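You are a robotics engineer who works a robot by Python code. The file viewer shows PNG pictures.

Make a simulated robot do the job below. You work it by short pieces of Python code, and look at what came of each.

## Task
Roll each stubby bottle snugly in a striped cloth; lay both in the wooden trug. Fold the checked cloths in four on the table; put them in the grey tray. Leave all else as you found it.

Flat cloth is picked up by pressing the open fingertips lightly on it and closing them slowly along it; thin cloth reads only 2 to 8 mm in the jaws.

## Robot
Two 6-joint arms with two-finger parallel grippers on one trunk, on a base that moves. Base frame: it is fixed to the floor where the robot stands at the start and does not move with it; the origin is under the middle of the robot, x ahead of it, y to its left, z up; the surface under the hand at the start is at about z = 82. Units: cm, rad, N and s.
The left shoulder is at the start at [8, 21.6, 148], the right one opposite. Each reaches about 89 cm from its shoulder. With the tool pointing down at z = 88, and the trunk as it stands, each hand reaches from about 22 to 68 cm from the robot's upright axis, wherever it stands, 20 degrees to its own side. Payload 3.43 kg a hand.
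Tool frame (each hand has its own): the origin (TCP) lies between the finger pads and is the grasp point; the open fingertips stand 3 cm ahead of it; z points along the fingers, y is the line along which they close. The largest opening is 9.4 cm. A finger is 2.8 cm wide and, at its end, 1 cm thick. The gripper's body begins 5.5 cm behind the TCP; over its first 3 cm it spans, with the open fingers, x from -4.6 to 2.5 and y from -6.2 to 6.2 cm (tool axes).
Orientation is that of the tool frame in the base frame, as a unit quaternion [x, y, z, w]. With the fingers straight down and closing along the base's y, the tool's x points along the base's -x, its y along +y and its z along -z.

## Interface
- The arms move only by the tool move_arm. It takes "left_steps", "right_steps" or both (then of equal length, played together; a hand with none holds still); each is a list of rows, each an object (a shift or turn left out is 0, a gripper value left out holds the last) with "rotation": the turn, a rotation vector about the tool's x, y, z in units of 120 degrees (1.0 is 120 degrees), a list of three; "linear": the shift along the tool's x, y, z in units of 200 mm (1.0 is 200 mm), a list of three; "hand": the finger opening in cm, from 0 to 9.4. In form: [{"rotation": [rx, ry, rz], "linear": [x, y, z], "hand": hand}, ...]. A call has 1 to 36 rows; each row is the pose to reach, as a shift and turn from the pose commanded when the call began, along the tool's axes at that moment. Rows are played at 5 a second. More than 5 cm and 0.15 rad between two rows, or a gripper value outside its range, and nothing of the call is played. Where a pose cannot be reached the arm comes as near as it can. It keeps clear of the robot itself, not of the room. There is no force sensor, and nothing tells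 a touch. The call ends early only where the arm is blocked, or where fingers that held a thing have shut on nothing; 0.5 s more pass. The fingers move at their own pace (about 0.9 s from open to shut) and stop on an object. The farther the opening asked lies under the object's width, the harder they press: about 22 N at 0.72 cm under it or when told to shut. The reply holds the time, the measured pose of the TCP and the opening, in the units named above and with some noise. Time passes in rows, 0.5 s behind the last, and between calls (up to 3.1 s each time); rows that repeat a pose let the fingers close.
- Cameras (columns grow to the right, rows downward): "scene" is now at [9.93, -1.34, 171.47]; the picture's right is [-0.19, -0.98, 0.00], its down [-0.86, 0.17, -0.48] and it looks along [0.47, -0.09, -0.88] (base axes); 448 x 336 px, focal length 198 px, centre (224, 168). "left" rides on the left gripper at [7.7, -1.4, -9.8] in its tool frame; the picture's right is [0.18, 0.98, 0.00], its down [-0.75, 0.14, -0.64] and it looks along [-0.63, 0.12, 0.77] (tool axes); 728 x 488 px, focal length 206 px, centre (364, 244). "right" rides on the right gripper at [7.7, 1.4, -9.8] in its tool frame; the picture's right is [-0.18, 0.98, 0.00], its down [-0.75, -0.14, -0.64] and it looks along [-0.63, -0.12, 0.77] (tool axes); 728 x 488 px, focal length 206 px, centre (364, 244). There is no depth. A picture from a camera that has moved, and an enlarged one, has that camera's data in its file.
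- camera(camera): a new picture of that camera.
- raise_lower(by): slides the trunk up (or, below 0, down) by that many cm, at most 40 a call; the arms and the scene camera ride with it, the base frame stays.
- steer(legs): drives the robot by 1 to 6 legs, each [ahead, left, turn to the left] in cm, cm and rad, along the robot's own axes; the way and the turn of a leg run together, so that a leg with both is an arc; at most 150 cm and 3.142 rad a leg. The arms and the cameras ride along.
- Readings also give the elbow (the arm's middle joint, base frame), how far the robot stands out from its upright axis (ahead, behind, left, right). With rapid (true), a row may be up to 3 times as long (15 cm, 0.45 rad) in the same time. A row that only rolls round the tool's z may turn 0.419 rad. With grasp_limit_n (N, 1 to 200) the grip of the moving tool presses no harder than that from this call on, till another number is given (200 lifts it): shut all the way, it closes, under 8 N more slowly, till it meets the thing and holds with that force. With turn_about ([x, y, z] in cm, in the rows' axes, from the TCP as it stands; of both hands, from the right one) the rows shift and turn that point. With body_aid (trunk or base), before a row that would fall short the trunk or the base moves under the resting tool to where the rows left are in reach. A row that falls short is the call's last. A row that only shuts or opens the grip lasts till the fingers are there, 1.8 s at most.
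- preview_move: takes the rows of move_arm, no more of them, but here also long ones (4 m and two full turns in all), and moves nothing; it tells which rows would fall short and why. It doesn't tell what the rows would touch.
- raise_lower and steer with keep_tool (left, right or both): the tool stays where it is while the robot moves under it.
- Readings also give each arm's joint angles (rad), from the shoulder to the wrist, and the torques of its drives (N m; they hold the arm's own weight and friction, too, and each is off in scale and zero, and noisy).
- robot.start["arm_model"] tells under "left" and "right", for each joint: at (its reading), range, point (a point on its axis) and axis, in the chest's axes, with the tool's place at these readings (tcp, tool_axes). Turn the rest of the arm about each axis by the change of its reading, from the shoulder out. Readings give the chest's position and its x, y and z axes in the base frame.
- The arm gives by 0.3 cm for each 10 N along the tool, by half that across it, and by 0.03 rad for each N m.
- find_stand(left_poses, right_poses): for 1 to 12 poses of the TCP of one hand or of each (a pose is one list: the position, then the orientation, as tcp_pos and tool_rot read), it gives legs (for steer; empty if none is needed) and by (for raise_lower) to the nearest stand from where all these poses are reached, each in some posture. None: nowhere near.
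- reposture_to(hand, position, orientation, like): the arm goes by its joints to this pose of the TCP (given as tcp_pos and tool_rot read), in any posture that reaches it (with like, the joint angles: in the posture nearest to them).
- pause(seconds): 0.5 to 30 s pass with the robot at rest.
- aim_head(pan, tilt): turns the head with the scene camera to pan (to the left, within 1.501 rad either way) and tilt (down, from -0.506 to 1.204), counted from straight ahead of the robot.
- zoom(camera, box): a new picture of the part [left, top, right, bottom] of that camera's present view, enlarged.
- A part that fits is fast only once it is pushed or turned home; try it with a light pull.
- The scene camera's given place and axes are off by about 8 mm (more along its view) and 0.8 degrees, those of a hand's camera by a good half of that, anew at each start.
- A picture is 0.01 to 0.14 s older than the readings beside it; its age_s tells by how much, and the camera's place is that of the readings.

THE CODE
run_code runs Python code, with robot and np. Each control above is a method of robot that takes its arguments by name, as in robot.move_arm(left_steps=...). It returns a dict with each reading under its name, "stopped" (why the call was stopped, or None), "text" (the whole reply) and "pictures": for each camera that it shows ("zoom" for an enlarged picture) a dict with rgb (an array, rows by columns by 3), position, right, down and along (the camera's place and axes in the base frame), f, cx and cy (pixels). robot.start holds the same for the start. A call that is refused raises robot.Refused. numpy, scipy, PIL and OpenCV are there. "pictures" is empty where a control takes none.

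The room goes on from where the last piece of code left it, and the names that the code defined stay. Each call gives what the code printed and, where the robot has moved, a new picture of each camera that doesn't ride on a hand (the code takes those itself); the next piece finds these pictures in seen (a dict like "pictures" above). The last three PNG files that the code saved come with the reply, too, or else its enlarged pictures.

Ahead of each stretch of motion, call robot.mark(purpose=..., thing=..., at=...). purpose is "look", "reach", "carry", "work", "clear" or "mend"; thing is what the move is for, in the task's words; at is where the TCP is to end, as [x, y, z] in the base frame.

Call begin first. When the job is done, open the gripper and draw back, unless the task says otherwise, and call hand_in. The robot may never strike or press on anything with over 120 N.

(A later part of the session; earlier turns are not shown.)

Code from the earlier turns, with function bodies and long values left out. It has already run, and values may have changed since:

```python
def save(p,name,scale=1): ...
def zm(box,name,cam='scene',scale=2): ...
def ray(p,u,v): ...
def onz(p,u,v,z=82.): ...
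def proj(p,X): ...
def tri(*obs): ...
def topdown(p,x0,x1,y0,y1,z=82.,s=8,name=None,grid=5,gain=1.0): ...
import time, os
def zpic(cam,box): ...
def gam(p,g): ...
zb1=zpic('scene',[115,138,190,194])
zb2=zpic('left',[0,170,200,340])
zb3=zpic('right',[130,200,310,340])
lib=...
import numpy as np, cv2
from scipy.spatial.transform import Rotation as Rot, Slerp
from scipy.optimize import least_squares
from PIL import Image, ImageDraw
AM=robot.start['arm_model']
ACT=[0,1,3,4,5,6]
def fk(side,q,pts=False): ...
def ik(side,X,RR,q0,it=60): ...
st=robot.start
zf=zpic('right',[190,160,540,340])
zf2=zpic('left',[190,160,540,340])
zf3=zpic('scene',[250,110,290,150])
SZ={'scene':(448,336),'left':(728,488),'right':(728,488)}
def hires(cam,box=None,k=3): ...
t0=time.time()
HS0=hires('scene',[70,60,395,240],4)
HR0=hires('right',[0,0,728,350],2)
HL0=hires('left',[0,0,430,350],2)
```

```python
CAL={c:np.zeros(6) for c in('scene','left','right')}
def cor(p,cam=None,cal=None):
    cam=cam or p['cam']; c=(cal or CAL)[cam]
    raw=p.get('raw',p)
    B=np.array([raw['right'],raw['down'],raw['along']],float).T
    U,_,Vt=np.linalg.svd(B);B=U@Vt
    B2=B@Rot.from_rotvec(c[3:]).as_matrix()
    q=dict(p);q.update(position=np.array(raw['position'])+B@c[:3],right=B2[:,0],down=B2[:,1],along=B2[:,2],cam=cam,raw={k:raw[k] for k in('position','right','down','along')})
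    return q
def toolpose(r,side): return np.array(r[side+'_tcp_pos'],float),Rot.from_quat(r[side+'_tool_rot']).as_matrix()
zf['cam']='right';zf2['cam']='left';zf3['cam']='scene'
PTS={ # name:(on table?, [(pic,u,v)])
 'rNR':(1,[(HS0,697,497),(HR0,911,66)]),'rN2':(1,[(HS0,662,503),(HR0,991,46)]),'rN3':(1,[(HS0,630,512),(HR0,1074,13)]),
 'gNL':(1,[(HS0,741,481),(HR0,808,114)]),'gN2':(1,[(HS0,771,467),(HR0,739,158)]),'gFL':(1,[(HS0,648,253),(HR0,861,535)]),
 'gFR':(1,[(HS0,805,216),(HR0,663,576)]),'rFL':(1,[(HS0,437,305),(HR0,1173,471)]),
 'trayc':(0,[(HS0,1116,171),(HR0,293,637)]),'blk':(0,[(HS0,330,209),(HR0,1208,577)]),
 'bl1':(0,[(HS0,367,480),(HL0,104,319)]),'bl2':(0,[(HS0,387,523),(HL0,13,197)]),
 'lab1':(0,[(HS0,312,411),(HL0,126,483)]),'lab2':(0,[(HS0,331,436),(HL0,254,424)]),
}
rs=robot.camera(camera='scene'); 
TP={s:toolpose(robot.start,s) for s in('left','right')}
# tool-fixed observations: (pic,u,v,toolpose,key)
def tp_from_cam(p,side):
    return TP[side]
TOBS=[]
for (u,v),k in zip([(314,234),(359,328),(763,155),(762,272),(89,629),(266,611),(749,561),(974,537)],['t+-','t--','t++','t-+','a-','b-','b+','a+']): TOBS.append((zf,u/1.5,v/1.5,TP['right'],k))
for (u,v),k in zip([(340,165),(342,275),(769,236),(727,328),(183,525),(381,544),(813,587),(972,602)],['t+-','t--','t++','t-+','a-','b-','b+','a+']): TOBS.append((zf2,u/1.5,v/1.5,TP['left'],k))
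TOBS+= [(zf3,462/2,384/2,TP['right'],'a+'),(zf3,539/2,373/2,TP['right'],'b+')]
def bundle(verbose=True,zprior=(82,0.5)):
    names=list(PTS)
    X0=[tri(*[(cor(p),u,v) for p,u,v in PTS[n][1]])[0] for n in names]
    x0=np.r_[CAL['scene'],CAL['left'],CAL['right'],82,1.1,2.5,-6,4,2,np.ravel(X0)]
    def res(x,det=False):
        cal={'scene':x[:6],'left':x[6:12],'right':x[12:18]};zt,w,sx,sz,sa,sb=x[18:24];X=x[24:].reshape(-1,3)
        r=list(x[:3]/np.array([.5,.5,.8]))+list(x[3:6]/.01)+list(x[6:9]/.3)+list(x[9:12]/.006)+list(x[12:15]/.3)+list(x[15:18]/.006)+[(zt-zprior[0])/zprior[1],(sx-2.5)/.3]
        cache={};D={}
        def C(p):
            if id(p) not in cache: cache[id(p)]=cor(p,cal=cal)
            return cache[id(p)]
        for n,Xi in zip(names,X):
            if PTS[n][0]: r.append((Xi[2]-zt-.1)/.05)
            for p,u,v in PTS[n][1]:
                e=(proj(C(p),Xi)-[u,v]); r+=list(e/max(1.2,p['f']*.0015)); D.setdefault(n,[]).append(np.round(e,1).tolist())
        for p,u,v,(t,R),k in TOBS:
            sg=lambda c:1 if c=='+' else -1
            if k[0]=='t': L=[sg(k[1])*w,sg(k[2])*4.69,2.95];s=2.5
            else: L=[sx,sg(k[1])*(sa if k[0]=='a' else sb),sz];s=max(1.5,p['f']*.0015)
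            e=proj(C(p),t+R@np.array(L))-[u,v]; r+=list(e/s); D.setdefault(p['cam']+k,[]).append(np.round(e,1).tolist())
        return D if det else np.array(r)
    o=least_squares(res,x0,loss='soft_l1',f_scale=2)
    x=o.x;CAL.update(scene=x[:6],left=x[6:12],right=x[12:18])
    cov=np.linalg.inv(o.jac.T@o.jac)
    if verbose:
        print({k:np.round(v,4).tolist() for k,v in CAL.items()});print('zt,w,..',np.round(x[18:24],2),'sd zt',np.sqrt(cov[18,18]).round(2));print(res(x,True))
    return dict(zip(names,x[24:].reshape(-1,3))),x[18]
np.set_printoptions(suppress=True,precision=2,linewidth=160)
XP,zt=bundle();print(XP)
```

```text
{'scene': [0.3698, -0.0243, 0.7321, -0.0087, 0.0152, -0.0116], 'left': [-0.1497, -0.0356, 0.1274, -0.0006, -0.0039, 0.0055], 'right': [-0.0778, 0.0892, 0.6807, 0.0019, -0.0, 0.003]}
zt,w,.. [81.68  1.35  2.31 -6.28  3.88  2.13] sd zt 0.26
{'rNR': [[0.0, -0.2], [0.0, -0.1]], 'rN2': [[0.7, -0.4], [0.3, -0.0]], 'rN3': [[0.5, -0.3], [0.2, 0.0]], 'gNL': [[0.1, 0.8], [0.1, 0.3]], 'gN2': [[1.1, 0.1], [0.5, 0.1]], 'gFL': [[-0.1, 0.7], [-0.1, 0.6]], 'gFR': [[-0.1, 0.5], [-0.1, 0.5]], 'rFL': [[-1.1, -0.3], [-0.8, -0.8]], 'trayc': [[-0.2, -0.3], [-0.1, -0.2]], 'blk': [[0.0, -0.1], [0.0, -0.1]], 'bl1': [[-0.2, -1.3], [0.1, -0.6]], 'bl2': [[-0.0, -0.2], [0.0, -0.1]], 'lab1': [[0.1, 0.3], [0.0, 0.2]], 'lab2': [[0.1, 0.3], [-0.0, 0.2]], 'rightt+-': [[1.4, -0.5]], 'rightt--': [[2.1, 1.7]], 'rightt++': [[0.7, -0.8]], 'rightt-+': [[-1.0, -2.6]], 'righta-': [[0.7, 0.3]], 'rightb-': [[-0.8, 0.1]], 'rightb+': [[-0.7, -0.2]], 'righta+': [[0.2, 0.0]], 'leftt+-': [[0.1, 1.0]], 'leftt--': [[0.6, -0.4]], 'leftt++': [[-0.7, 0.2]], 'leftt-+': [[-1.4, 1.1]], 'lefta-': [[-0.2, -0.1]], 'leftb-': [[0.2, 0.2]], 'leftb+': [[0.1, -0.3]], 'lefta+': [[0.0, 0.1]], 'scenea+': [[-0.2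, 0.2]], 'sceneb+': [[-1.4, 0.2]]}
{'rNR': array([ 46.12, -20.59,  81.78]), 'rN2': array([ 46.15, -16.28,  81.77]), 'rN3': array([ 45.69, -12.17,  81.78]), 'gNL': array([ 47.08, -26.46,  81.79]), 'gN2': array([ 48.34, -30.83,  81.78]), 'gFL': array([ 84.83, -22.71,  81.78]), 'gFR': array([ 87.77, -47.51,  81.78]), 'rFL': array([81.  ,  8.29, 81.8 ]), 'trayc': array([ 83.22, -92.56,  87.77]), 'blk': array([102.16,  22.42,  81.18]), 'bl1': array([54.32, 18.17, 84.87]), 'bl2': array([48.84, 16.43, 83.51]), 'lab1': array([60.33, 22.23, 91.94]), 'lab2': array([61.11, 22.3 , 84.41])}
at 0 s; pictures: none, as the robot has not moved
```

```python
ZT=81.7
S=cor(HS0);Rr=cor(HR0);Ll=cor(HL0)
e=[onz(Rr,0,384,ZT),onz(Rr,363,213,ZT),onz(Rr,820,0,ZT),onz(S,1270,351,ZT),onz(S,92,716,ZT)]
print(np.array(e)); print('far corners',onz(S,37,248,ZT),onz(S,1002,40,ZT),'left edge',onz(Ll,811,0,ZT),onz(Ll,744,575,ZT))
e=np.array(e);pf=np.polyfit(e[:,1],e[:,0],1);print(pf,np.polyval(pf,e[:,1])-e[:,0])
TH=float(np.arctan(-pf[0]));U=np.array([np.cos(TH),np.sin(TH),0]);V=np.array([-np.sin(TH),np.cos(TH),0]);Z=np.array([0,0,1.]);O=np.array([pf[1],0,0])
RT=np.array([U,V,Z]).T
def W(u,v=None,h=None):
    if v is None: a=np.asarray(u,float); return O+a@RT.T+Z*ZT
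    return O+u*U+v*V+(ZT+h)*Z
def T(X): return (np.asarray(X)-O-Z*ZT)@RT
def tmap(p,u0,u1,v0,v1,h=0.1,s=8,name=None,grid=5,gain=1.3,marks=()):
    p=cor(p);H=int((u1-u0)*s);Wd=int((v1-v0)*s)
    us=u1-(np.arange(H)+.5)/s; vs=v1-(np.arange(Wd)+.5)/s
    X=W(np.stack(np.broadcast_arrays(us[:,None],vs[None,:],h),-1))
    uv=proj(p,X).astype(np.float32); w=(X-p['position'])@p['along']; uv[w<=0]=-10
    im=cv2.remap(np.asarray(p['rgb']).astype(np.uint8),uv[...,0]-.5,uv[...,1]-.5,cv2.INTER_CUBIC)
    im=(255*(im/255.)**(1/gain)).astype(np.uint8);I=Image.fromarray(im);D=ImageDraw.Draw(I,'RGBA')
    if grid:
        for x in np.arange(np.ceil(u0/grid)*grid,u1,grid):
            D.line([(0,(u1-x)*s),(Wd,(u1-x)*s)],fill=(255,255,0,60));D.text((2,(u1-x)*s-11),'%g'%x,fill=(255,255,0,255))
        for y in np.arange(np.ceil(v0/grid)*grid,v1,grid):
            D.line([((v1-y)*s,0),((v1-y)*s,H)],fill=(255,255,0,60));D.text(((v1-y)*s+2,2),'%g'%y,fill=(0,255,255,255))
    for m in marks:
        x,y=(v1-m[1])*s,(u1-m[0])*s;D.ellipse([x-4,y-4,x+4,y+4],outline=(255,0,255,255),width=2)
    if name:I.save(name)
    return I
print('TH',TH,'O',O)
tmap(HS0,-5,80,-112,60,s=8,name='a.png')
b1=tri((cor(zb1,'scene'),339/2,111/2),(cor(zb2,'left'),66,418));b2=tri((S,985.5,212),(Rr,383,630));print(b1,b2,T(b1[0]),T(b2[0]))
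def circ(D,p,c,r,ax=Z,col=(0,255,0),sc=1):
    a=np.cross(ax,[.3,.5,.81]);a/=np.linalg.norm(a);b=np.cross(ax,a)
    t=np.linspace(0,2*np.pi,60)[:,None];uv=proj(p,c+r*(np.cos(t)*a+np.sin(t)*b))*sc
    D.line([tuple(x) for x in uv],fill=col)
for p,cam,nm,sc in((zb1,'scene','b.png',2),(zb2,'left','c.png',1)):
    p=cor(p,cam);I=Image.fromarray(gam(p,1.4)['rgb']);I=I.resize((I.width*sc,I.height*sc));D=ImageDraw.Draw(I)
    c=b1[0].copy()
    for h,r in((0.1,3.3),(6,3.3),(11,3.3),(c[2]-ZT,1.5)): circ(D,p,np.array([c[0],c[1],ZT+h]),r,sc=sc)
    I.save(nm)
```

```text
[[  51.48  -96.26   81.7 ]
 [  46.46  -56.27   81.7 ]
 [  42.69  -25.54   81.7 ]
 [  52.97 -103.71   81.7 ]
 [  33.31   48.61   81.7 ]]
far corners [101.23  63.53  81.7 ] [121.66 -94.62  81.7 ] left edge [34.71 55.4  81.7 ] [75.03 60.64 81.7 ]
[-0.13 39.44] [ 0.22  0.15  0.01 -0.32 -0.06]
TH 0.12674953535846764 O [39.44  0.    0.  ]
(array([64.65, 22.18, 98.39]), [0.07, 0.07]) (array([ 69.8 , -61.26,  98.53]), [0.2, 0.2]) [27.81 18.82 16.69] [ 22.38 -64.61  16.83]
at 0 s; pictures: a.png, b.png, c.png
```

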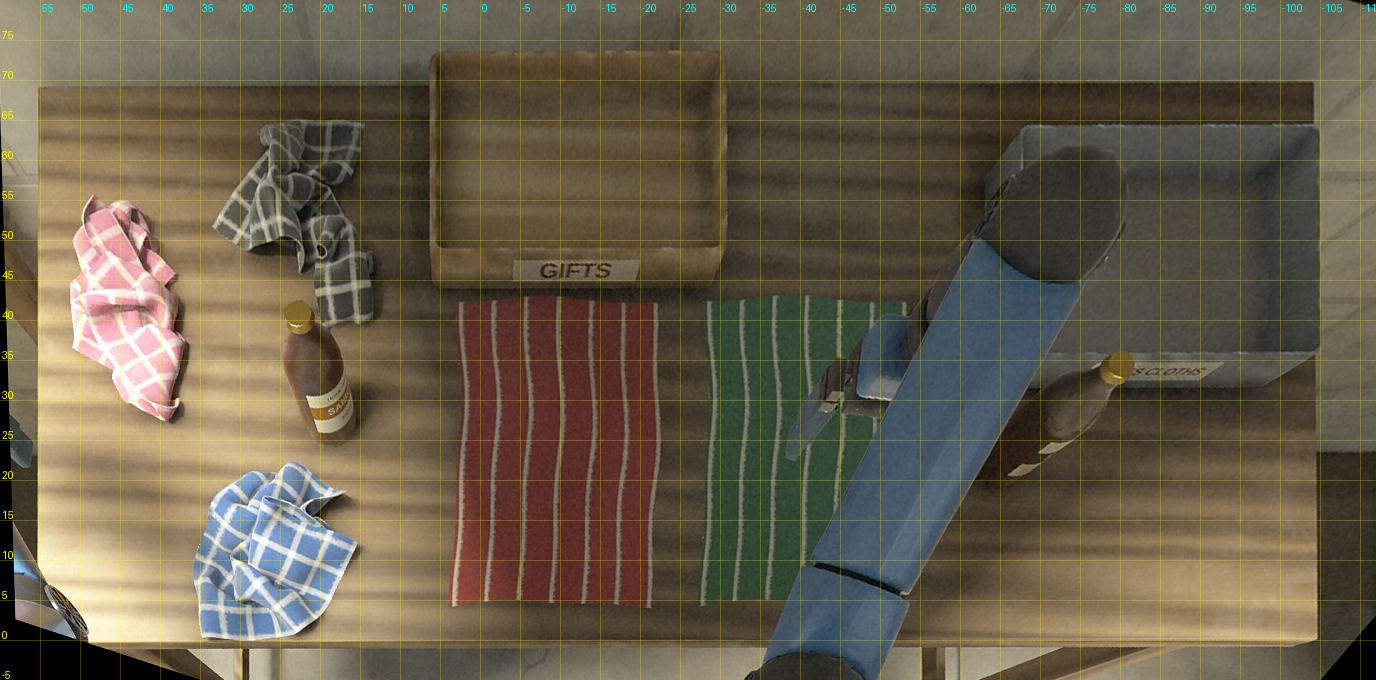

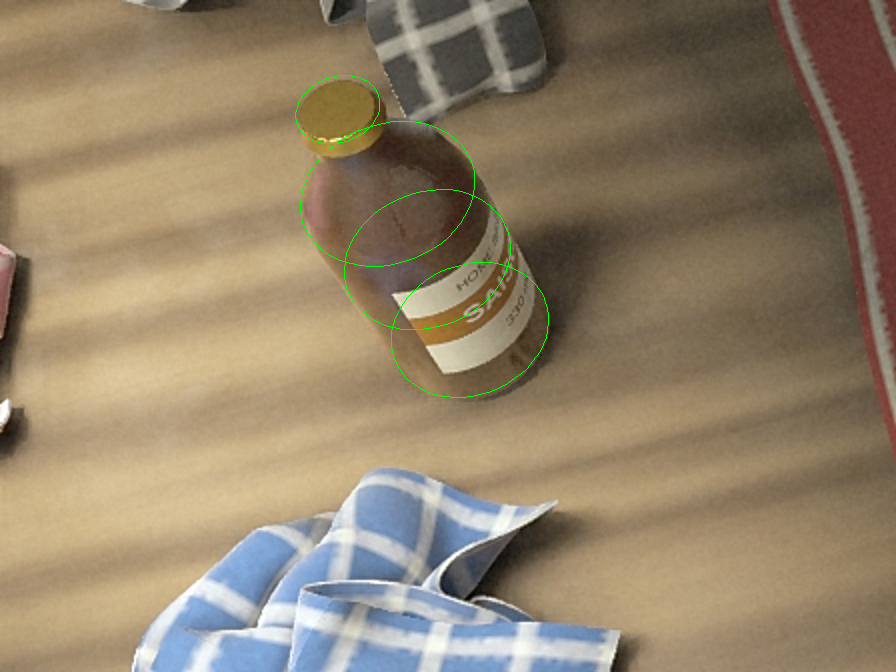

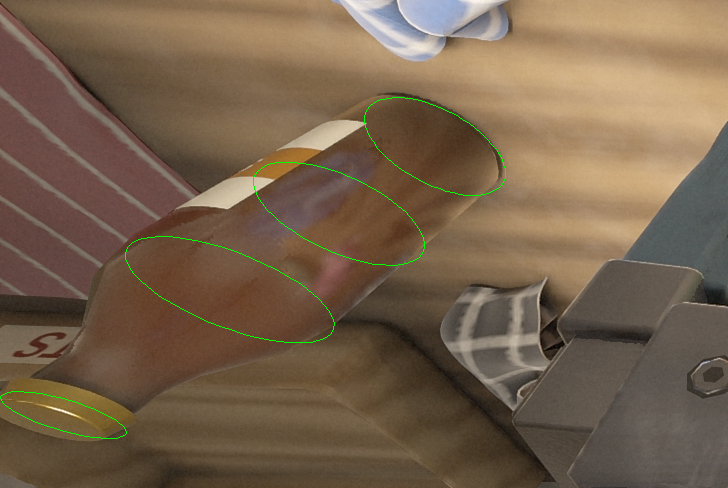

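```python
from scipy.ndimage import uniform_filter1d
d2r=np.pi/180
def rv(ax,deg): return Rot.from_rotvec(np.asarray(ax,float)/np.linalg.norm(ax)*deg*d2r).as_matrix()
DOWN=np.array([[-1,0,0],[0,1,0],[0,0,-1.]]).T
def ori(yaw=0,fwd=0,side=0):
    # table-frame tool orientation: yaw about z of the standard down pose, then fingers tipped toward +u (fwd) and toward +v (side)
    return rv([1,0,0],side)@rv([0,-1,0],fwd)@rv([0,0,1],yaw)@DOWN
def P(u,v,h,R,g=None): return (np.array([u,v,h],float),R,g)
def tip(u,v,h,R,g=None): return (np.array([u,v,h],float)-3*R[:,2],R,g)
STATE={}
def upd(r): STATE.update({k:v for k,v in r.items() if k not in('pictures','text')})
upd(robot.start)
def meas(side):
    x,R=toolpose(STATE,side); return T(x),RT.T@R
CMD={}
def sync(n=6,sides=('left','right')):
    acc={s:[] for s in sides}
    for i in range(n):
        r=robot.camera(camera='scene');upd(r)
        for s in sides: acc[s].append(meas(s))
    for s in sides:
        CMD[s]=(np.mean([a[0] for a in acc[s]],0),Rot.from_matrix([a[1] for a in acc[s]]).mean().as_matrix(),CMD[s][2] if s in CMD else 9.4)
def chk(side,poses,stand=None,q0=None,verbose=True):
    if stand is None: C=np.array(STATE['chest position']);A=np.array(STATE['chest axes']).T
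    else: C=W(stand[0],stand[1],0);C[2]=stand[2];A=RT@rv([0,0,1],stand[3] if len(stand)>3 else 0)
    q=np.array(STATE[side+'_joint angles'] if q0 is None else q0,float);out=[];rg=np.array(AM[side]['range'])
    for p in poses:
        qn,e=ik(side,A.T@(W(p[0])-C),A.T@RT@p[1],q);_,_,Pp,_=fk(side,qn,True)
        mg=np.minimum(qn-rg[:,0],rg[:,1]-qn)[ACT]
        out.append((qn,e,mg.min(),T(C+A@Pp[3]),np.abs(qn-q).max()));q=qn
        if verbose: print(' ',p[0],qn[ACT],'err %.2f'%e,'mg %.2f'%mg.min(),'elbow',T(C+A@Pp[3]).round(0))
    return out
def interp(start,wps,n=None):
    pass
def plan(left=None,right=None,v=4.0,w=0.14,gv=2.0,sm=2.0,hold=0):
    # waypoints in table frame; v (cm/row) may be a list per segment
    arms={s:x for s,x in(('left',left),('right',right)) if x}
    n=len(next(iter(arms.values())));vs=np.broadcast_to(v,n);ws=np.broadcast_to(w,n);gs=np.broadcast_to(gv,n)
    K={}
    for s,x in arms.items():
        assert len(x)==n;k=[CMD[s]]
        for p in x: k.append(k[-1] if p is None else (np.array(p[0],float),p[1],k[-1][2] if p[2] is None else p[2]))
        K[s]=k
    dur=[max(0.02,max(max(np.linalg.norm(k[i+1][0]-k[i][0])/vs[i],Rot.from_matrix(k[i][1].T@k[i+1][1]).magnitude()/ws[i],abs(k[i+1][2]-k[i][2])/gs[i]) for k in K.values())) for i in range(n)]
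    t=np.r_[0,np.cumsum(dur)];N=int(np.ceil(t[-1]+sm-1e-6));t=t*(N-sm)/t[-1]+sm/2
    F=20;tt=np.arange(N*F+1)/F;tc=np.clip(tt,t[0],t[-1]);out={}
    for s,k in K.items():
        X=np.stack([np.interp(tc,t,[p[0][j] for p in k]) for j in range(3)],1);G=np.interp(tc,t,[p[2] for p in k])
        Q=Slerp(t,Rot.from_matrix([p[1] for p in k]))(tc).as_quat()
        for i in range(1,len(Q)):
            if Q[i]@Q[i-1]<0:Q[i]*=-1
        wd=int(sm*F)|1
        X,G,Q=[uniform_filter1d(a,wd,axis=0,mode='nearest') for a in(X,G,Q)]
        out[s]=[(X[i*F],Rot.from_quat(Q[i*F]).as_matrix(),float(np.clip(G[i*F],0,9.4))) for i in range(1,N)]+[k[-1]]*(1+hold)
    return out
def mkrows(side,poses):
    X0,R0,_=CMD[side]
    return [{'linear':(R0.T@(X-X0)/20).tolist(),'rotation':(Rot.from_matrix(R0.T@R).as_rotvec()/(2*np.pi/3)).tolist(),'hand':float(g)} for X,R,g in poses]
def report():
    for s in('left','right'):
        x,R=meas(s);print(s,'tcp',x,'d',x-CMD[s][0],'drot',(Rot.from_matrix(R@CMD[s][1].T).as_rotvec()/d2r).round(1),'grip',STATE[s+'_grip_width'],'tq',STATE[s+'_joint torques'])
def check(pl,stand=None):
    ok=True
    for s,ps in pl.items():
        o=chk(s,ps,stand,verbose=False)
        print(s,len(ps),'rows; max err %.2f min margin %.2f min elbow h %.0f max dq %.2f'%(max(a[1] for a in o),min(a[2] for a in o),min(a[3][2] for a in o),max(a[4] for a in o)),'q end',o[-1][0][ACT])
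        ok&=max(a[1] for a in o)<0.3
    return ok
def preview(pl):
    r=robot.preview_move(**{s+'_steps':mkrows(s,ps[:36]) for s,ps in pl.items()});print(r['text'][:700])
def run(pl,quiet=False,force=False,**kw):
    if not check(pl) and not force: raise RuntimeError('not reachable')
    N=len(next(iter(pl.values())));nc=int(np.ceil(N/36));b=[int(round(i*N/nc)) for i in range(nc+1)]
    for i in range(nc):
        r=robot.move_arm(**{s+'_steps':mkrows(s,ps[b[i]:b[i+1]]) for s,ps in pl.items()},**kw);upd(r)
        for s,ps in pl.items(): CMD[s]=ps[b[i+1]-1]
        if r['stopped']: print('STOPPED',r['stopped']);report();raise RuntimeError(r['text'][:600])
    if not quiet: print('clock',STATE['clock']);report()
    return r
def go(left=None,right=None,kw={},**k): return run(plan(left,right,**k),**kw)
def mark(purpose,thing,p): robot.mark(purpose=purpose,thing=thing,at=[float(round(a,1)) for a in W(np.array(p[:3],float))])
def where():
    C=np.array(STATE['chest position']);A=np.array(STATE['chest axes']);t=T(C);return t[0],t[1],C[2],(np.arctan2(A[0][1],A[0][0])-TH)/d2r
def drive(u,v,hd=0,**kw):
    u0,v0,_,h0=where();th=(hd-h0)*d2r;a=h0*d2r+th/2;d=np.array([u-u0,v-v0]);k=1 if abs(th)<1e-4 else (th/2)/np.sin(th/2)
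    leg=[k*(d[0]*np.cos(a)+d[1]*np.sin(a)),k*(-d[0]*np.sin(a)+d[1]*np.cos(a)),th]
    r=robot.steer(legs=[[float(x) for x in leg]],**kw);upd(r);sync();print('stopped',r['stopped'],'now',np.round(where(),2),STATE['stands out']);return r
sync();print(CMD,where())
Rg=rv([0,0,1],15)@ori(90,0,-60);Rp=ori(90,0,30)
print(Rg)
for stand in((-27,-7,140),(-26,-6,143)):
    print(stand)
    seq=[P(25,32,16,Rg),P(27.5,20,7.7,Rg),P(27.5,20,12,Rg),P(22,-9,4.8,Rp),P(22,-14,14,Rp),P(6,-2,3,ori(90)),P(20,-2,15,ori(90)),P(29,-2,9,ori(90)),P(20.7,-7,5.4,ori(90,35)),P(13.3,-7,5.4,ori(90,-35)),P(33,-7,10,ori(90))]
    chk('left',seq,stand)
    chk('right',[P(6,-17,10,ori(45)),P(6,-17,3,ori(90)),P(20,-17,15,ori(90)),P(29,-17,9,ori(90))],stand)
    chk('right',[P(6,-17,10,ori(-45)),P(6,-17,3,ori(-90)),P(20,-17,15,ori(-90)),P(29,-17,9,ori(-90))],stand)
```

```text
{'left': (array([15.15, 52.67, 18.35]), array([[-0.99,  0.13,  0.  ],
       [ 0.13,  0.99,  0.  ],
       [ 0.  ,  0.  , -1.  ]]), 9.4), 'right': (array([ 11.04, -34.51,  24.12]), array([[-0.99,  0.12,  0.  ],
       [ 0.12,  0.99, -0.  ],
       [-0.  , -0.  , -1.  ]]), 9.4)} (np.float64(-39.08278103651316), np.float64(4.990504722495031), np.float64(147.98), np.float64(-7.262213431284394))
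[[ 0.13 -0.97  0.22]
 [-0.48 -0.26 -0.84]
 [ 0.87 -0.   -0.5 ]]
(-27, -7, 140)
  [25. 32. 16.] [ 0.72  0.5   1.13  1.02 -1.99  1.38] err 0.00 mg 0.01 elbow [-4. 28. 28.]
  [27.5 20.   7.7] [ 0.49  0.37  1.06  1.02 -1.7   1.34] err 0.00 mg 0.31 elbow [-4. 22. 26.]
  [27.5 20.  12. ] [ 0.49  0.35  1.24  1.04 -1.78  1.47] err 0.00 mg 0.23 elbow [-5. 22. 26.]
  [22.  -9.   4.8] [-0.69  0.54  0.93 -0.41 -1.81  2.23] err 0.00 mg 0.20 elbow [-2.  1. 29.]
  [ 22. -14.  14.] [-0.76  0.64  1.06 -0.42 -2.01  2.2 ] err 0.92 mg 0.00 elbow [-1. -2. 31.]
  [ 6. -2.  3.] [-0.58 -0.15  1.89  0.   -1.74  2.16] err 0.00 mg 0.27 elbow [-21.  16.  22.]
  [20. -2. 15.] [-0.4   0.25  1.8   0.   -2.01  1.97] err 1.27 mg 0.00 elbow [-8. 10. 24.]
  [29. -2.  9.] [-0.33  0.44  1.32  0.   -1.76  1.9 ] err 0.00 mg 0.25 elbow [-1.  8. 27.]
  [20.7 -7.   5.4] [-0.66 -0.01  1.7  -0.38 -1.21  2.28] err 0.00 mg 0.73 elbow [-16.  13.  22.]
  [13.3 -7.   5.4] [-0.45  0.4   1.16  0.3  -2.01  2.1 ] err 2.72 mg 0.00 elbow [-3.  7. 26.]
  [33. -7. 10.] [-0.39  0.63  1.03  0.   -1.66  1.96] err 0.00 mg 0.34 elbow [ 3.  5. 31.]
  [  6. -17.  10.] [-0.43 -0.19  2.15 -0.   -1.95 -0.35] err 0.00 mg 0.05 elbow [-22. -30.  22.]
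  [  6. -17.   3.] [-0.43 -0.22  1.95 -0.   -1.73 -1.14] err 0.00 mg 0.28 elbow [-23. -30.  22.]
  [ 20. -17.  15.] [-0.29  0.21  1.86 -0.   -2.01 -1.28] err 1.78 mg 0.00 elbow [ -8. -25.  24.]
  [ 29. -17.   9.] [-0.24  0.4   1.38 -0.   -1.78 -1.33] err 0.00 mg 0.22 elbow [ -2. -24.  26.]
  [  6. -17.  10.] [-0.43 -0.19  2.15 -0.   -1.95  1.22] err 0.00 mg 0.05 elbow [-22. -30.  22.]
  [  6. -17.   3.] [-0.43 -0.22  1.95 -0.   -1.73  2.  ] err 0.00 mg 0.28 elbow [-23. -30.  22.]
  [ 20. -17.  15.] [-0.29  0.21  1.86 -0.   -2.01  1.86] err 1.77 mg 0.00 elbow [ -8. -25.  24.]
  [ 29. -17.   9.] [-0.24  0.4   1.38 -0.   -1.78  1.81] err 0.00 mg 0.22 elbow [ -2. -24.  26.]
(-26, -6, 143)
  [25. 32. 16.] [ 0.72  0.46  1.1   0.99 -1.95  1.32] err 0.00 mg 0.05 elbow [-3. 28. 30.]
  [27.5 20.   7.7] [ 0.49  0.36  0.99  1.01 -1.65  1.26] err 0.00 mg 0.36 elbow [-4. 23. 29.]
  [27.5 20.  12. ] [ 0.49  0.32  1.19  1.03 -1.73  1.4 ] err 0.01 mg 0.28 elbow [-5. 22. 28.]
  [22.  -9.   4.8] [-0.72  0.57  0.78 -0.39 -1.71  2.3 ] err 0.01 mg 0.30 elbow [-1.  1. 33.]
  [ 22. -14.  14.] [-0.78  0.64  0.96 -0.39 -1.96  2.27] err 0.00 mg 0.05 elbow [-1. -2. 34.]
  [ 6. -2.  3.] [-0.63 -0.16  1.8   0.   -1.64  2.2 ] err 0.00 mg 0.37 elbow [-20.  17.  25.]
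  [20. -2. 15.] [-0.43  0.21  1.76  0.   -1.97  2.  ] err 0.00 mg 0.04 elbow [-8. 11. 27.]
  [29. -2.  9.] [-0.36  0.42  1.26  0.   -1.68  1.93] err 0.00 mg 0.33 elbow [-1.  9. 30.]
  [20.7 -7.   5.4] [-0.7  -0.01  1.61 -0.42 -1.14  2.35] err 0.00 mg 0.65 elbow [-15.  13.  25.]
  [13.3 -7.   5.4] [-0.48  0.4   1.06  0.3  -2.    2.1 ] err 0.00 mg 0.01 elbow [-3.  7. 29.]
  [33. -7. 10.] [-0.42  0.62  0.96  0.   -1.58  1.99] err 0.01 mg 0.43 elbow [ 4.  6. 34.]
  [  6. -17.  10.] [-0.41 -0.25  2.1  -0.   -1.85 -0.37] err 0.00 mg 0.16 elbow [-23. -30.  25.]
  [  6. -17.   3.] [-0.41 -0.26  1.89 -0.   -1.63 -1.16] err 0.00 mg 0.38 elbow [-23. -30.  25.]
  [ 20. -17.  15.] [-0.27  0.15  1.84 -0.   -1.99 -1.3 ] err 0.00 mg 0.02 elbow [ -9. -25.  26.]
  [ 29. -17.   9.] [-0.22  0.36  1.35 -0.   -1.71 -1.35] err 0.00 mg 0.30 elbow [ -2. -24.  29.]
  [  6. -17.  10.] [-0.41 -0.25  2.1  -0.   -1.85  1.2 ] err 0.00 mg 0.16 elbow [-23. -30.  25.]
  [  6. -17.   3.] [-0.41 -0.26  1.89 -0.   -1.63  1.98] err 0.00 mg 0.38 elbow [-23. -30.  25.]
  [ 20. -17.  15.] [-0.27  0.15  1.84 -0.   -1.99  1.84] err 0.00 mg 0.02 elbow [ -9. -25.  26.]
  [ 29. -17.   9.] [-0.22  0.36  1.35 -0.   -1.71  1.79] err 0.00 mg 0.30 elbow [ -2. -24.  29.]
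at 0 s; pictures: none, as the robot has not moved
```

```python
mark('reach','stubby bottle (stand before the red striped cloth)',(23,47,14))
t0=STATE['clock'];r=drive(-25,-7,0);print(STATE['clock']-t0)
r=robot.raise_lower(by=-4);upd(r);sync();print(r['text']);print(CMD,where())
HS1=hires('scene',[40,60,448,270],4);HL1=hires('left',[0,0,600,350],2);HR1=hires('right',[0,0,728,350],2)
save(gam(HS1,1.3),'a.png');save(gam(HL1,1.3),'b.png');save(gam(HR1,1.3),'c.png')
```

```text
stopped None now [-25.44  -6.75 147.98   0.05] [59.0, 40.0, 60.0, 39.0]
2.2
clock: 3.4
left_tcp_pos: [55.81, 49.7, 96.12]
left_tool_rot: [-0.064, 0.998, 0.0, 0.0]
left_grip_width: 9.38
left_joint angles: [0.688, 0.466, 0.0, 1.323, 0.0, -1.789, -0.688]
left_joint torques: [-2.12, 14.13, -0.13, 7.03, 0.0, -0.07, 0.03]
left_elbow: [34.0, 26.6, 113.4]
right_tcp_pos: [73.79, -35.69, 101.92]
right_tool_rot: [-0.064, 0.998, 0.0, 0.001]
right_grip_width: 9.38
right_joint angles: [0.236, 0.407, 0.0, 1.604, 0.0, -2.011, -0.237]
right_joint torques: [-0.07, 17.61, 1.82, 6.54, 0.01, -0.1, -0.06]
right_elbow: [43.7, -32.4, 112.3]
trunk travel left (down, up): [-77.1, 6.9]
robot x, y, heading: [14.69, -10.02, 0.131]
stands out: [60.0, 40.0, 60.0, 39.0]
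chest position: [15.31, -10.11, 144.05]
chest axes: [[0.9919, 0.1269, 0.0002], [-0.1269, 0.9919, 0.0001], [-0.0002, -0.0001, 1.0]]
head pan, tilt: [-0.195, 1.07]
{'left': (array([22.52, 47.23, 14.42]), array([[-1., -0.,  0.],
       [-0.,  1.,  0.],
       [-0.,  0., -1.]]), 9.4), 'right': (array([ 29.56, -39.75,  20.22]), array([[-1., -0.,  0.],
       [-0.,  1., -0.],
       [-0., -0., -1.]]), 9.4)} (np.float64(-25.214550096770783), np.float64(-6.978600114625088), np.float64(144.05), np.float64(0.028391033101303635))
at 3 s; pictures: scene, a.png, b.png, c.png
```

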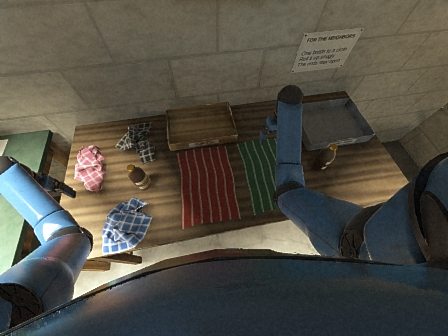

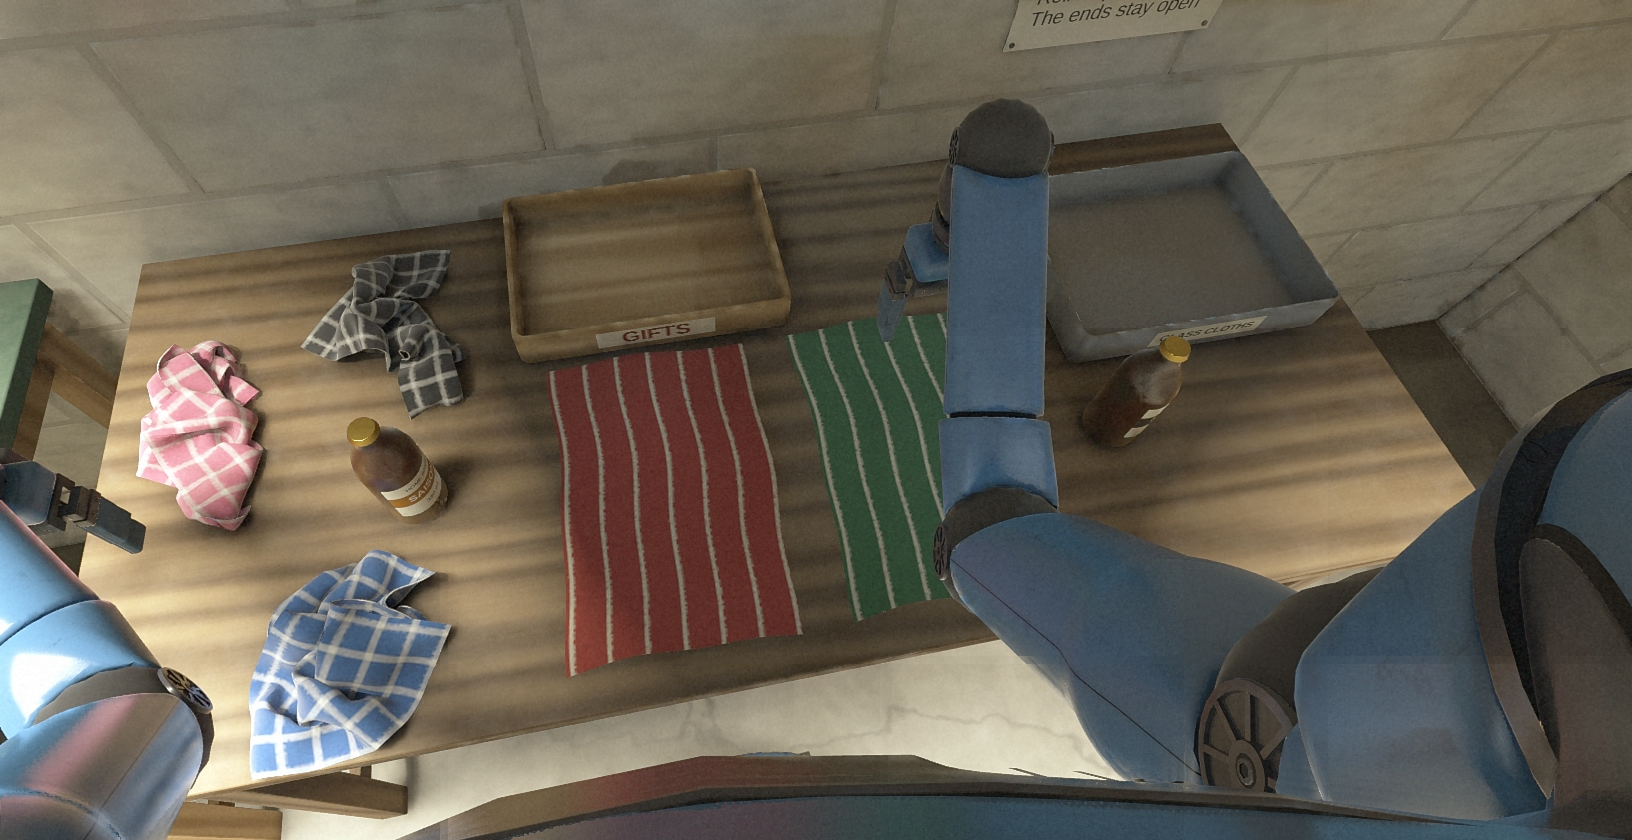

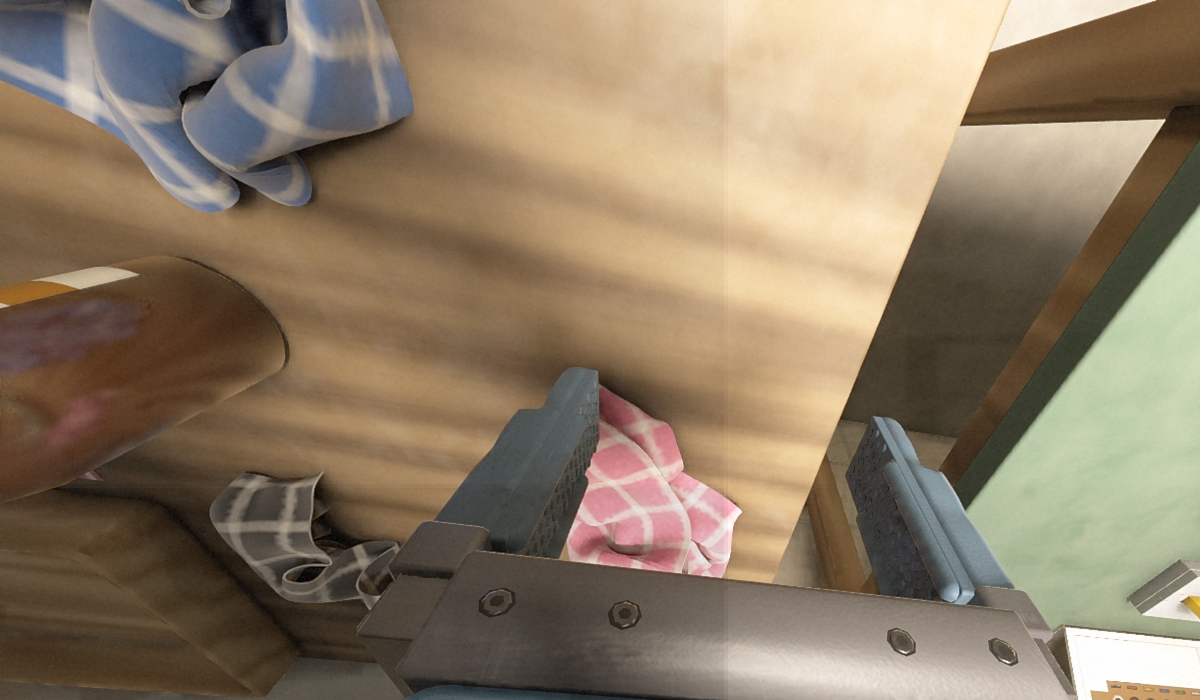

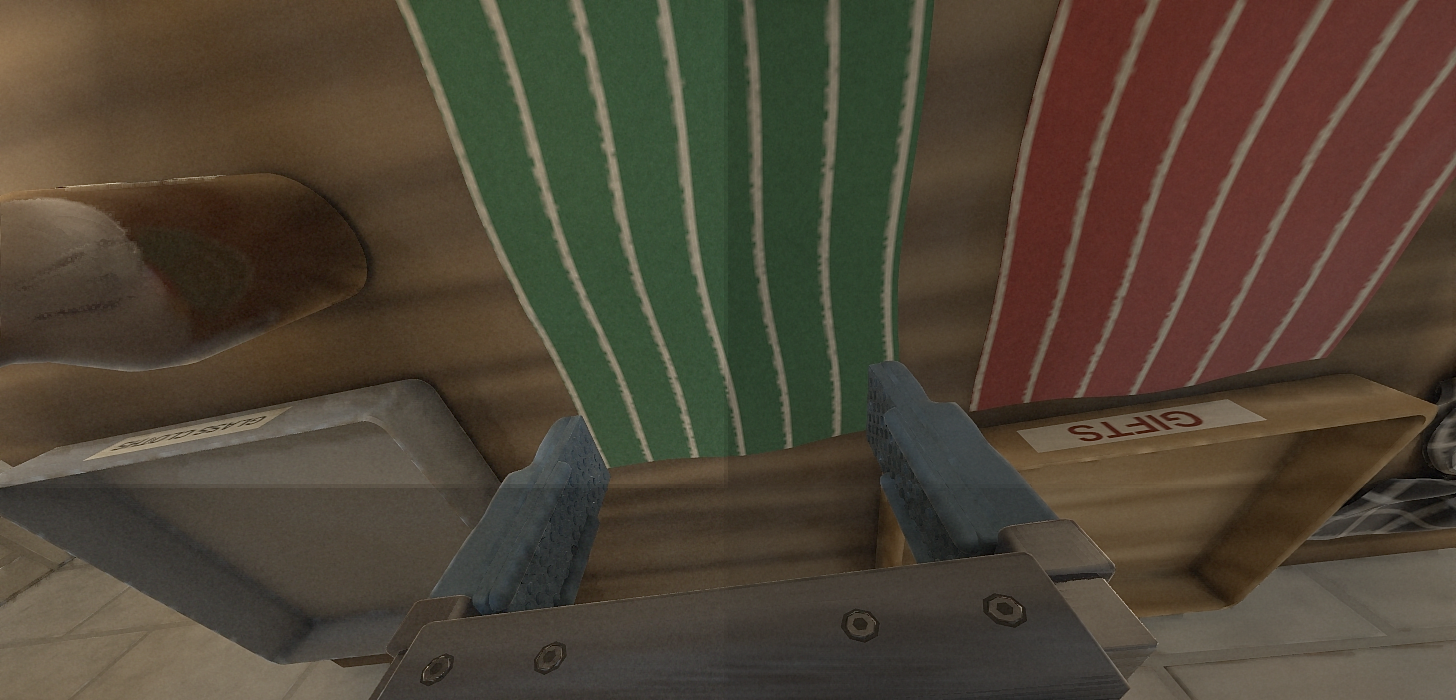

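```python
for i in range(3):
    r=robot.camera(camera='left');print(r['left_tcp_pos'],r['chest position'],r['pictures']['left']['position'],r['clock'])
def patch(p,X,half=2.5,s=12):
    n=int(half*s);a=np.arange(-n,n+1)/s
    G=X+a[:,None,None]*U+a[None,:,None]*V
    uv=proj(cor(p),G).astype(np.float32);g=np.asarray(p['rgb']).astype(np.float32)
    ok=(uv[...,0].min()>0)&(uv[...,1].min()>0)&(uv[...,0].max()<g.shape[1])&(uv[...,1].max()<g.shape[0])
    im=cv2.remap(g,uv[...,0]-.5,uv[...,1]-.5,cv2.INTER_LINEAR)
    return cv2.GaussianBlur(np.log(im+8),(0,0),1.2),ok
def match(pa,pb,X,half=2.0,sr=1.0,s=12):
    a,ok1=patch(pa,X,half,s);b,ok2=patch(pb,X,half+sr,s)
    if not(ok1 and ok2): return None
    m=cv2.matchTemplate(b,a,cv2.TM_CCOEFF_NORMED);i,j=np.unravel_index(m.argmax(),m.shape)
    if min(i,j)==0 or max(i,j)==m.shape[0]-1: return None
    di=.5*(m[i-1,j]-m[i+1,j])/(m[i-1,j]-2*m[i,j]+m[i+1,j]);dj=.5*(m[i,j-1]-m[i,j+1])/(m[i,j-1]-2*m[i,j]+m[i,j+1])
    c=(m.shape[0]-1)/2;d=np.array([i+di-c,j+dj-c])/s
    return X+d[0]*U+d[1]*V,m[i,j],d
cand={}
for nm,vs_,u_ in(('rF',[2.4,-1.6,-5.7,-9.7,-13.8,-17.8,-21.8],42.4),('rN',[3.3,-.8,-4.8,-8.9,-12.9,-17,-21],4.7),('gF',[-28.5,-32.6,-36.7,-40.8,-44.9,-49,-53],42.7),('gN',[-27.8,-31.9,-36,-40,-44,-48,-52],4.8)):
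    for i,v_ in enumerate(vs_): cand[nm+'_%d'%i]=W(u_,v_,.1)
pics={'HS1':HS1,'HS0':HS0,'HR0':HR0,'HR1':HR1}
for n,X in cand.items():
    ref=HS1 if not(n[:1]=='g' and int(n[-1])>3) else HR0
    obs=[(ref,*proj(cor(ref),X))];msg=''
    for k,p in pics.items():
        if p is ref: continue
        m=match(ref,p,X)
        if m and m[1]>0.85: obs.append((p,*proj(cor(p),m[0])));msg+=' %s %.2f %s'%(k,m[1],m[2])
    print(n,msg)
    if len(obs)>1: PTS[n]=(1,obs)
for k in['rNR','rN2','rN3','gNL','gN2','gFL','gFR','rFL']: PTS.pop(k)
PTS['trayc'][1].append((HS1,1339,296));PTS['blk'][1].append((HS1,450,250))
PTS['bl1'][1].append((HS1,435,572));PTS['bl2'][1].append((HS1,451,626));PTS['lab1'][1].append((HS1,380,495));PTS['lab2'][1].extend([(HS1,404,517),(HL1,139,275)])
PTS['pk']=(0,[(HS0,70,430),(HS1,137,475),(HL0,696,535),(HL1,741,511)])
PTS['bk2']=(0,[(HS0,316,351),(HS1,411,418),(HL0,381,534),(HL1,324,472)])
XP,zt=bundle()
```

```text
Traceback (most recent call last):
  File "code12", line 3, in <module>
    r=robot.camera(camera='left');print(r['left_tcp_pos'],r['chest position'],r['pictures']['left']['position'],r['clock'])
                                        ~^^^^^^^^^^^^^^^^
KeyError: 'left_tcp_pos'
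at 3 s; pictures: none, as the robot has not moved
```

```python
def sync(sides=('left','right')):
    for s in sides: CMD[s]=(*meas(s),CMD[s][2])
def patch(p,X,half=2.5,s=12):
    n=int(half*s);a=np.arange(-n,n+1)/s
    G=X+a[:,None,None]*U+a[None,:,None]*V
    uv=proj(cor(p),G).astype(np.float32);g=np.asarray(p['rgb']).astype(np.float32)
    ok=(uv[...,0].min()>0)&(uv[...,1].min()>0)&(uv[...,0].max()<g.shape[1])&(uv[...,1].max()<g.shape[0])
    im=cv2.remap(g,uv[...,0]-.5,uv[...,1]-.5,cv2.INTER_LINEAR)
    return cv2.GaussianBlur(np.log(im+8),(0,0),1.2),ok
def match(pa,pb,X,half=2.0,sr=1.0,s=12):
    a,ok1=patch(pa,X,half,s);b,ok2=patch(pb,X,half+sr,s)
    if not(ok1 and ok2): return None
    m=cv2.matchTemplate(b,a,cv2.TM_CCOEFF_NORMED);i,j=np.unravel_index(m.argmax(),m.shape)
    if min(i,j)==0 or max(i,j)==m.shape[0]-1: return None
    di=.5*(m[i-1,j]-m[i+1,j])/(m[i-1,j]-2*m[i,j]+m[i+1,j]);dj=.5*(m[i,j-1]-m[i,j+1])/(m[i,j-1]-2*m[i,j]+m[i,j+1])
    c=(m.shape[0]-1)/2;d=np.array([i+di-c,j+dj-c])/s
    return X+d[0]*U+d[1]*V,m[i,j],d
cand={}
for nm,vs_,u_ in(('rF',[2.4,-1.6,-5.7,-9.7,-13.8,-17.8,-21.8],42.4),('rN',[3.3,-.8,-4.8,-8.9,-12.9,-17,-21],4.7),('gF',[-28.5,-32.6,-36.7,-40.8,-44.9,-49,-53],42.7),('gN',[-27.8,-31.9,-36,-40,-44,-48,-52],4.8)):
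    for i,v_ in enumerate(vs_): cand[nm+'_%d'%i]=W(u_,v_,.1)
pics={'HS1':HS1,'HS0':HS0,'HR0':HR0,'HR1':HR1}
for n,X in cand.items():
    ref=HS1 if not(n[:1]=='g' and int(n[-1])>2) else HR0
    obs=[(ref,*proj(cor(ref),X))];msg=''
    for k,p in pics.items():
        if p is ref: continue
        m=match(ref,p,X)
        if m and m[1]>0.85: obs.append((p,*proj(cor(p),m[0])));msg+=' %s %.2f %s'%(k,m[1],m[2])
    print(n,msg)
    if len(obs)>1: PTS[n]=(1,obs)
for k in['rNR','rN2','rN3','gNL','gN2','gFL','gFR','rFL']: PTS.pop(k)
PTS['trayc'][1].append((HS1,1339,296));PTS['blk'][1].append((HS1,450,250))
PTS['bl1'][1].append((HS1,435,572));PTS['bl2'][1].append((HS1,451,626));PTS['lab1'][1].append((HS1,380,495));PTS['lab2'][1].extend([(HS1,404,517),(HL1,139,275)])
PTS['pk']=(0,[(HS0,70,430),(HS1,137,475),(HL0,696,535),(HL1,741,511)])
PTS['bk2']=(0,[(HS0,316,351),(HS1,411,418),(HL0,381,534),(HL1,324,472)])
XP,zt=bundle()
```

```text
rF_0  HS0 0.98 [-0.09  0.02] HR0 0.91 [-0.02 -0.38] HR1 0.93 [ 0.12 -0.28]
rF_1  HS0 0.98 [-0.08  0.03] HR0 0.88 [-0.04 -0.37] HR1 0.92 [ 0.11 -0.25]
rF_2  HS0 0.98 [-0.06  0.02] HR0 0.89 [-0.09 -0.27] HR1 0.93 [ 0.11 -0.17]
rF_3  HS0 0.97 [-0.09  0.02] HR1 0.96 [ 0.04 -0.17]
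rF_4  HS0 0.98 [-0.03  0.03] HR1 0.96 [ 0.06 -0.13]
rF_5  HS0 0.96 [-0.01  0.04] HR1 0.97 [ 0.05 -0.09]
rF_6  HS0 0.96 [-0.03  0.04]
rN_0  HS0 0.99 [0.02 0.01]
rN_1  HS0 0.98 [-0.    0.01]
rN_2  HS0 0.98 [0.02 0.  ]
rN_3  HS0 0.98 [-0.    0.02]
rN_4  HS0 0.98 [0.   0.02]
rN_5  HS0 0.98 [-0.01  0.02]
rN_6  HS0 0.98 [0.01 0.01]
gF_0  HS0 0.95 [-0.09  0.05] HR0 0.94 [-0.19 -0.08]
gF_1  HS0 0.96 [-0.09  0.05] HR0 0.97 [-0.24 -0.06] HR1 0.98 [-0.07  0.01]
gF_2  HS0 0.97 [-0.08  0.05] HR0 0.96 [-0.25 -0.02] HR1 0.98 [-0.07  0.03]
gF_3  HS0 0.96 [0.17 0.05] HR1 0.91 [0.16 0.05]
gF_4  HS0 0.94 [0.23 0.02] HR1 0.93 [0.19 0.02]
gF_5  HS0 0.94 [0.25 0.01] HR1 0.91 [0.16 0.01]
gF_6  HS0 0.90 [0.25 0.  ]
gN_0  HS0 0.98 [0.01 0.03] HR0 0.99 [0.06 0.1 ]
gN_1  HS0 0.97 [0.02 0.02] HR0 0.95 [0.04 0.11]
gN_2  HS0 0.93 [0.06 0.05] HR0 0.98 [0.   0.12]
gN_3 
gN_4 
gN_5 
gN_6 
{'scene': [0.4719, 0.1469, 1.0504, -0.0057, 0.0136, -0.01], 'left': [-0.1613, -0.1237, 0.0969, -0.0072, -0.0034, 0.0032], 'right': [-0.1069, 0.0147, 0.6474, -0.0029, 0.0038, 0.0025]}
zt,w,.. [81.76  1.36  2.33 -6.25  3.91  2.15] sd zt 0.13
{'trayc': [[-0.0, -1.1], [-0.6, -1.0], [-0.5, -0.1]], 'blk': [[-1.0, -0.1], [-0.0, 0.4], [0.9, 0.6]], 'bl1': [[-0.5, -1.2], [0.1, -0.6], [0.2, -0.1]], 'bl2': [[0.2, 0.1], [0.0, -0.2], [-0.2, -0.6]], 'lab1': [[0.1, 0.1], [0.0, 0.2], [0.0, 0.3]], 'lab2': [[-1.0, -0.0], [0.2, 1.1], [0.8, -1.2], [0.1, -1.3]], 'rF_0': [[0.2, -0.1], [0.1, -0.5], [0.2, -0.2], [-0.0, -0.0]], 'rF_1': [[0.2, -0.1], [0.2, -0.4], [0.4, -0.3], [-0.1, 0.0]], 'rF_2': [[-0.0, 0.0], [-0.1, -0.2], [0.0, 0.1], [-0.1, -0.2]], 'rF_3': [[0.1, 0.2], [-0.0, -0.2], [0.0, 0.0]], 'rF_4': [[-0.0, 0.0], [0.0, -0.1], [-0.0, -0.0]], 'rF_5': [[-0.1, 0.0], [0.0, 0.0], [-0.1, -0.0]], 'rF_6': [[-0.0, 0.0], [0.0, -0.1]], 'rN_0': [[-0.1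, 0.0], [0.1, -0.0]], 'rN_1': [[-0.0, 0.1], [0.0, -0.1]], 'rN_2': [[-0.0, 0.0], [0.0, -0.0]], 'rN_3': [[-0.0, 0.1], [0.0, -0.2]], 'rN_4': [[-0.0, 0.1], [0.0, -0.1]], 'rN_5': [[-0.0, 0.1], [0.0, -0.2]], 'rN_6': [[0.0, 0.1], [-0.0, -0.1]], 'gF_0': [[-0.0, 0.2], [-0.1, -0.2], [-0.1, 0.0]], 'gF_1': [[-0.1, 0.4], [-0.1, -0.0], [0.1, 0.1], [-0.2, 0.1]], 'gF_2': [[-0.1, 0.3], [-0.1, -0.0], [0.1, 0.1], [-0.2, 0.1]], 'gF_3': [[0.2, -0.1], [-0.1, 0.0], [-0.2, 0.0]], 'gF_4': [[0.1, 0.1], [0.0, 0.1], [-0.1, 0.0]], 'gF_5': [[0.1, 0.0], [0.1, 0.2], [-0.0, 0.1]], 'gF_6': [[0.1, 0.1], [0.2, 0.1]], 'gN_0': [[-0.1, 0.2], [0.0, -0.0], [-0.0, 0.1]], 'gN_1': [[-0.1, 0.2], [0.0, 0.1], [-0.0, 0.1]], 'gN_2': [[-0.0, 0.3], [0.3, 0.4], [0.2, 0.3]], 'pk': [[-0.3, 0.6], [-0.3, -0.7], [0.4, -0.3], [-0.9, -0.1]], 'bk2': [[1.8, 5.6], [-0.3, 0.3], [0.3, 0.9], [-0.0, 1.0]], 'rightt+-': [[0.6, -0.4]], 'rightt--': [[1.4, 1.8]], 'rightt++': [[-0.3, -0.2]], 'rightt-+': [[-2.2, -2.1]], 'righta-': [[0.5, 0.3]], 'rightb-': [[-0.5, 0.1]], 'rightb+': [[-0.2, -0.3]], 'righta+': [[0.2, -0.0]], 'leftt+-': [[0.6, 0.5]], 'leftt--': [[0.9, -0.8]], 'leftt++': [[-0.5, 0.3]], 'leftt-+': [[-1.5, 1.0]], 'lefta-': [[-0.3, -0.4]], 'leftb-': [[0.3, 0.1]], 'leftb+': [[0.1, -0.1]], 'lefta+': [[-0.2, 0.4]], 'scenea+': [[0.7, 0.3]], 'sceneb+': [[0.0, 0.1]]}
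at 3 s; pictures: none, as the robot has not moved
```

```python
def capc(p,X):
    c=cor(p);uv=proj(c,X);r=int(3.0*c['f']/np.linalg.norm(X-c['position']));return uv,r
b1=tri((cor(zb1,'scene'),339/2,111/2),(cor(zb2,'left'),66,420),(cor(HS1),363,429));b2=tri((cor(HS0),985.5,212),(cor(HR0),383,632),(cor(HS1),1177,346));print(b1,b2,T(b1[0]),T(b2[0]))
def drawb(p,uv,cam=None,R=3.4,pad=60,sc=2):
    c=cor(p,cam);I=Image.fromarray(gam(c,1.5)['rgb']);I=I.resize((I.width*sc,I.height*sc));D=ImageDraw.Draw(I)
    for h,r in((0.3,R),(6,R),(11,R),(16.8,1.5)): circ(D,c,W(uv[0],uv[1],h),r,sc=sc)
    a=proj(c,W(np.array([[uv[0],uv[1],0],[uv[0],uv[1],17]])))*sc
    return I.crop((max(0,a[:,0].min()-pad*sc),max(0,a[:,1].min()-pad*sc),a[:,0].max()+pad*sc,a[:,1].max()+pad*sc))
def sheet(ims,name,H=500):
    ims=[i.resize((int(i.width*H/i.height),H)) for i in ims];I=Image.new('RGB',(sum(i.width for i in ims),H));x=0
    for i in ims:I.paste(i,(x,0));x+=i.width
    I.save(name)
B1=(27.7,18.65);B2=(22.4,-64.5)
sheet([drawb(HS1,B1),drawb(HL0,B1,pad=90),drawb(HL1,B1,pad=120)],'a.png',400)
sheet([drawb(HS1,B2),drawb(HR0,B2),drawb(HR1,B2,pad=120)],'b.png',400)
tmap(HS1,-5,80,-60,60,s=11,name='c.png')
```

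```text
(array([64.75, 22.07, 98.45]), [0.08, 0.18, 0.11]) (array([ 69.67, -60.89,  98.83]), [0.12, 0.12, 0.04]) [27.9  18.69 16.75] [ 22.29 -64.22  17.13]
at 3 s; pictures: a.png, b.png, c.png
```

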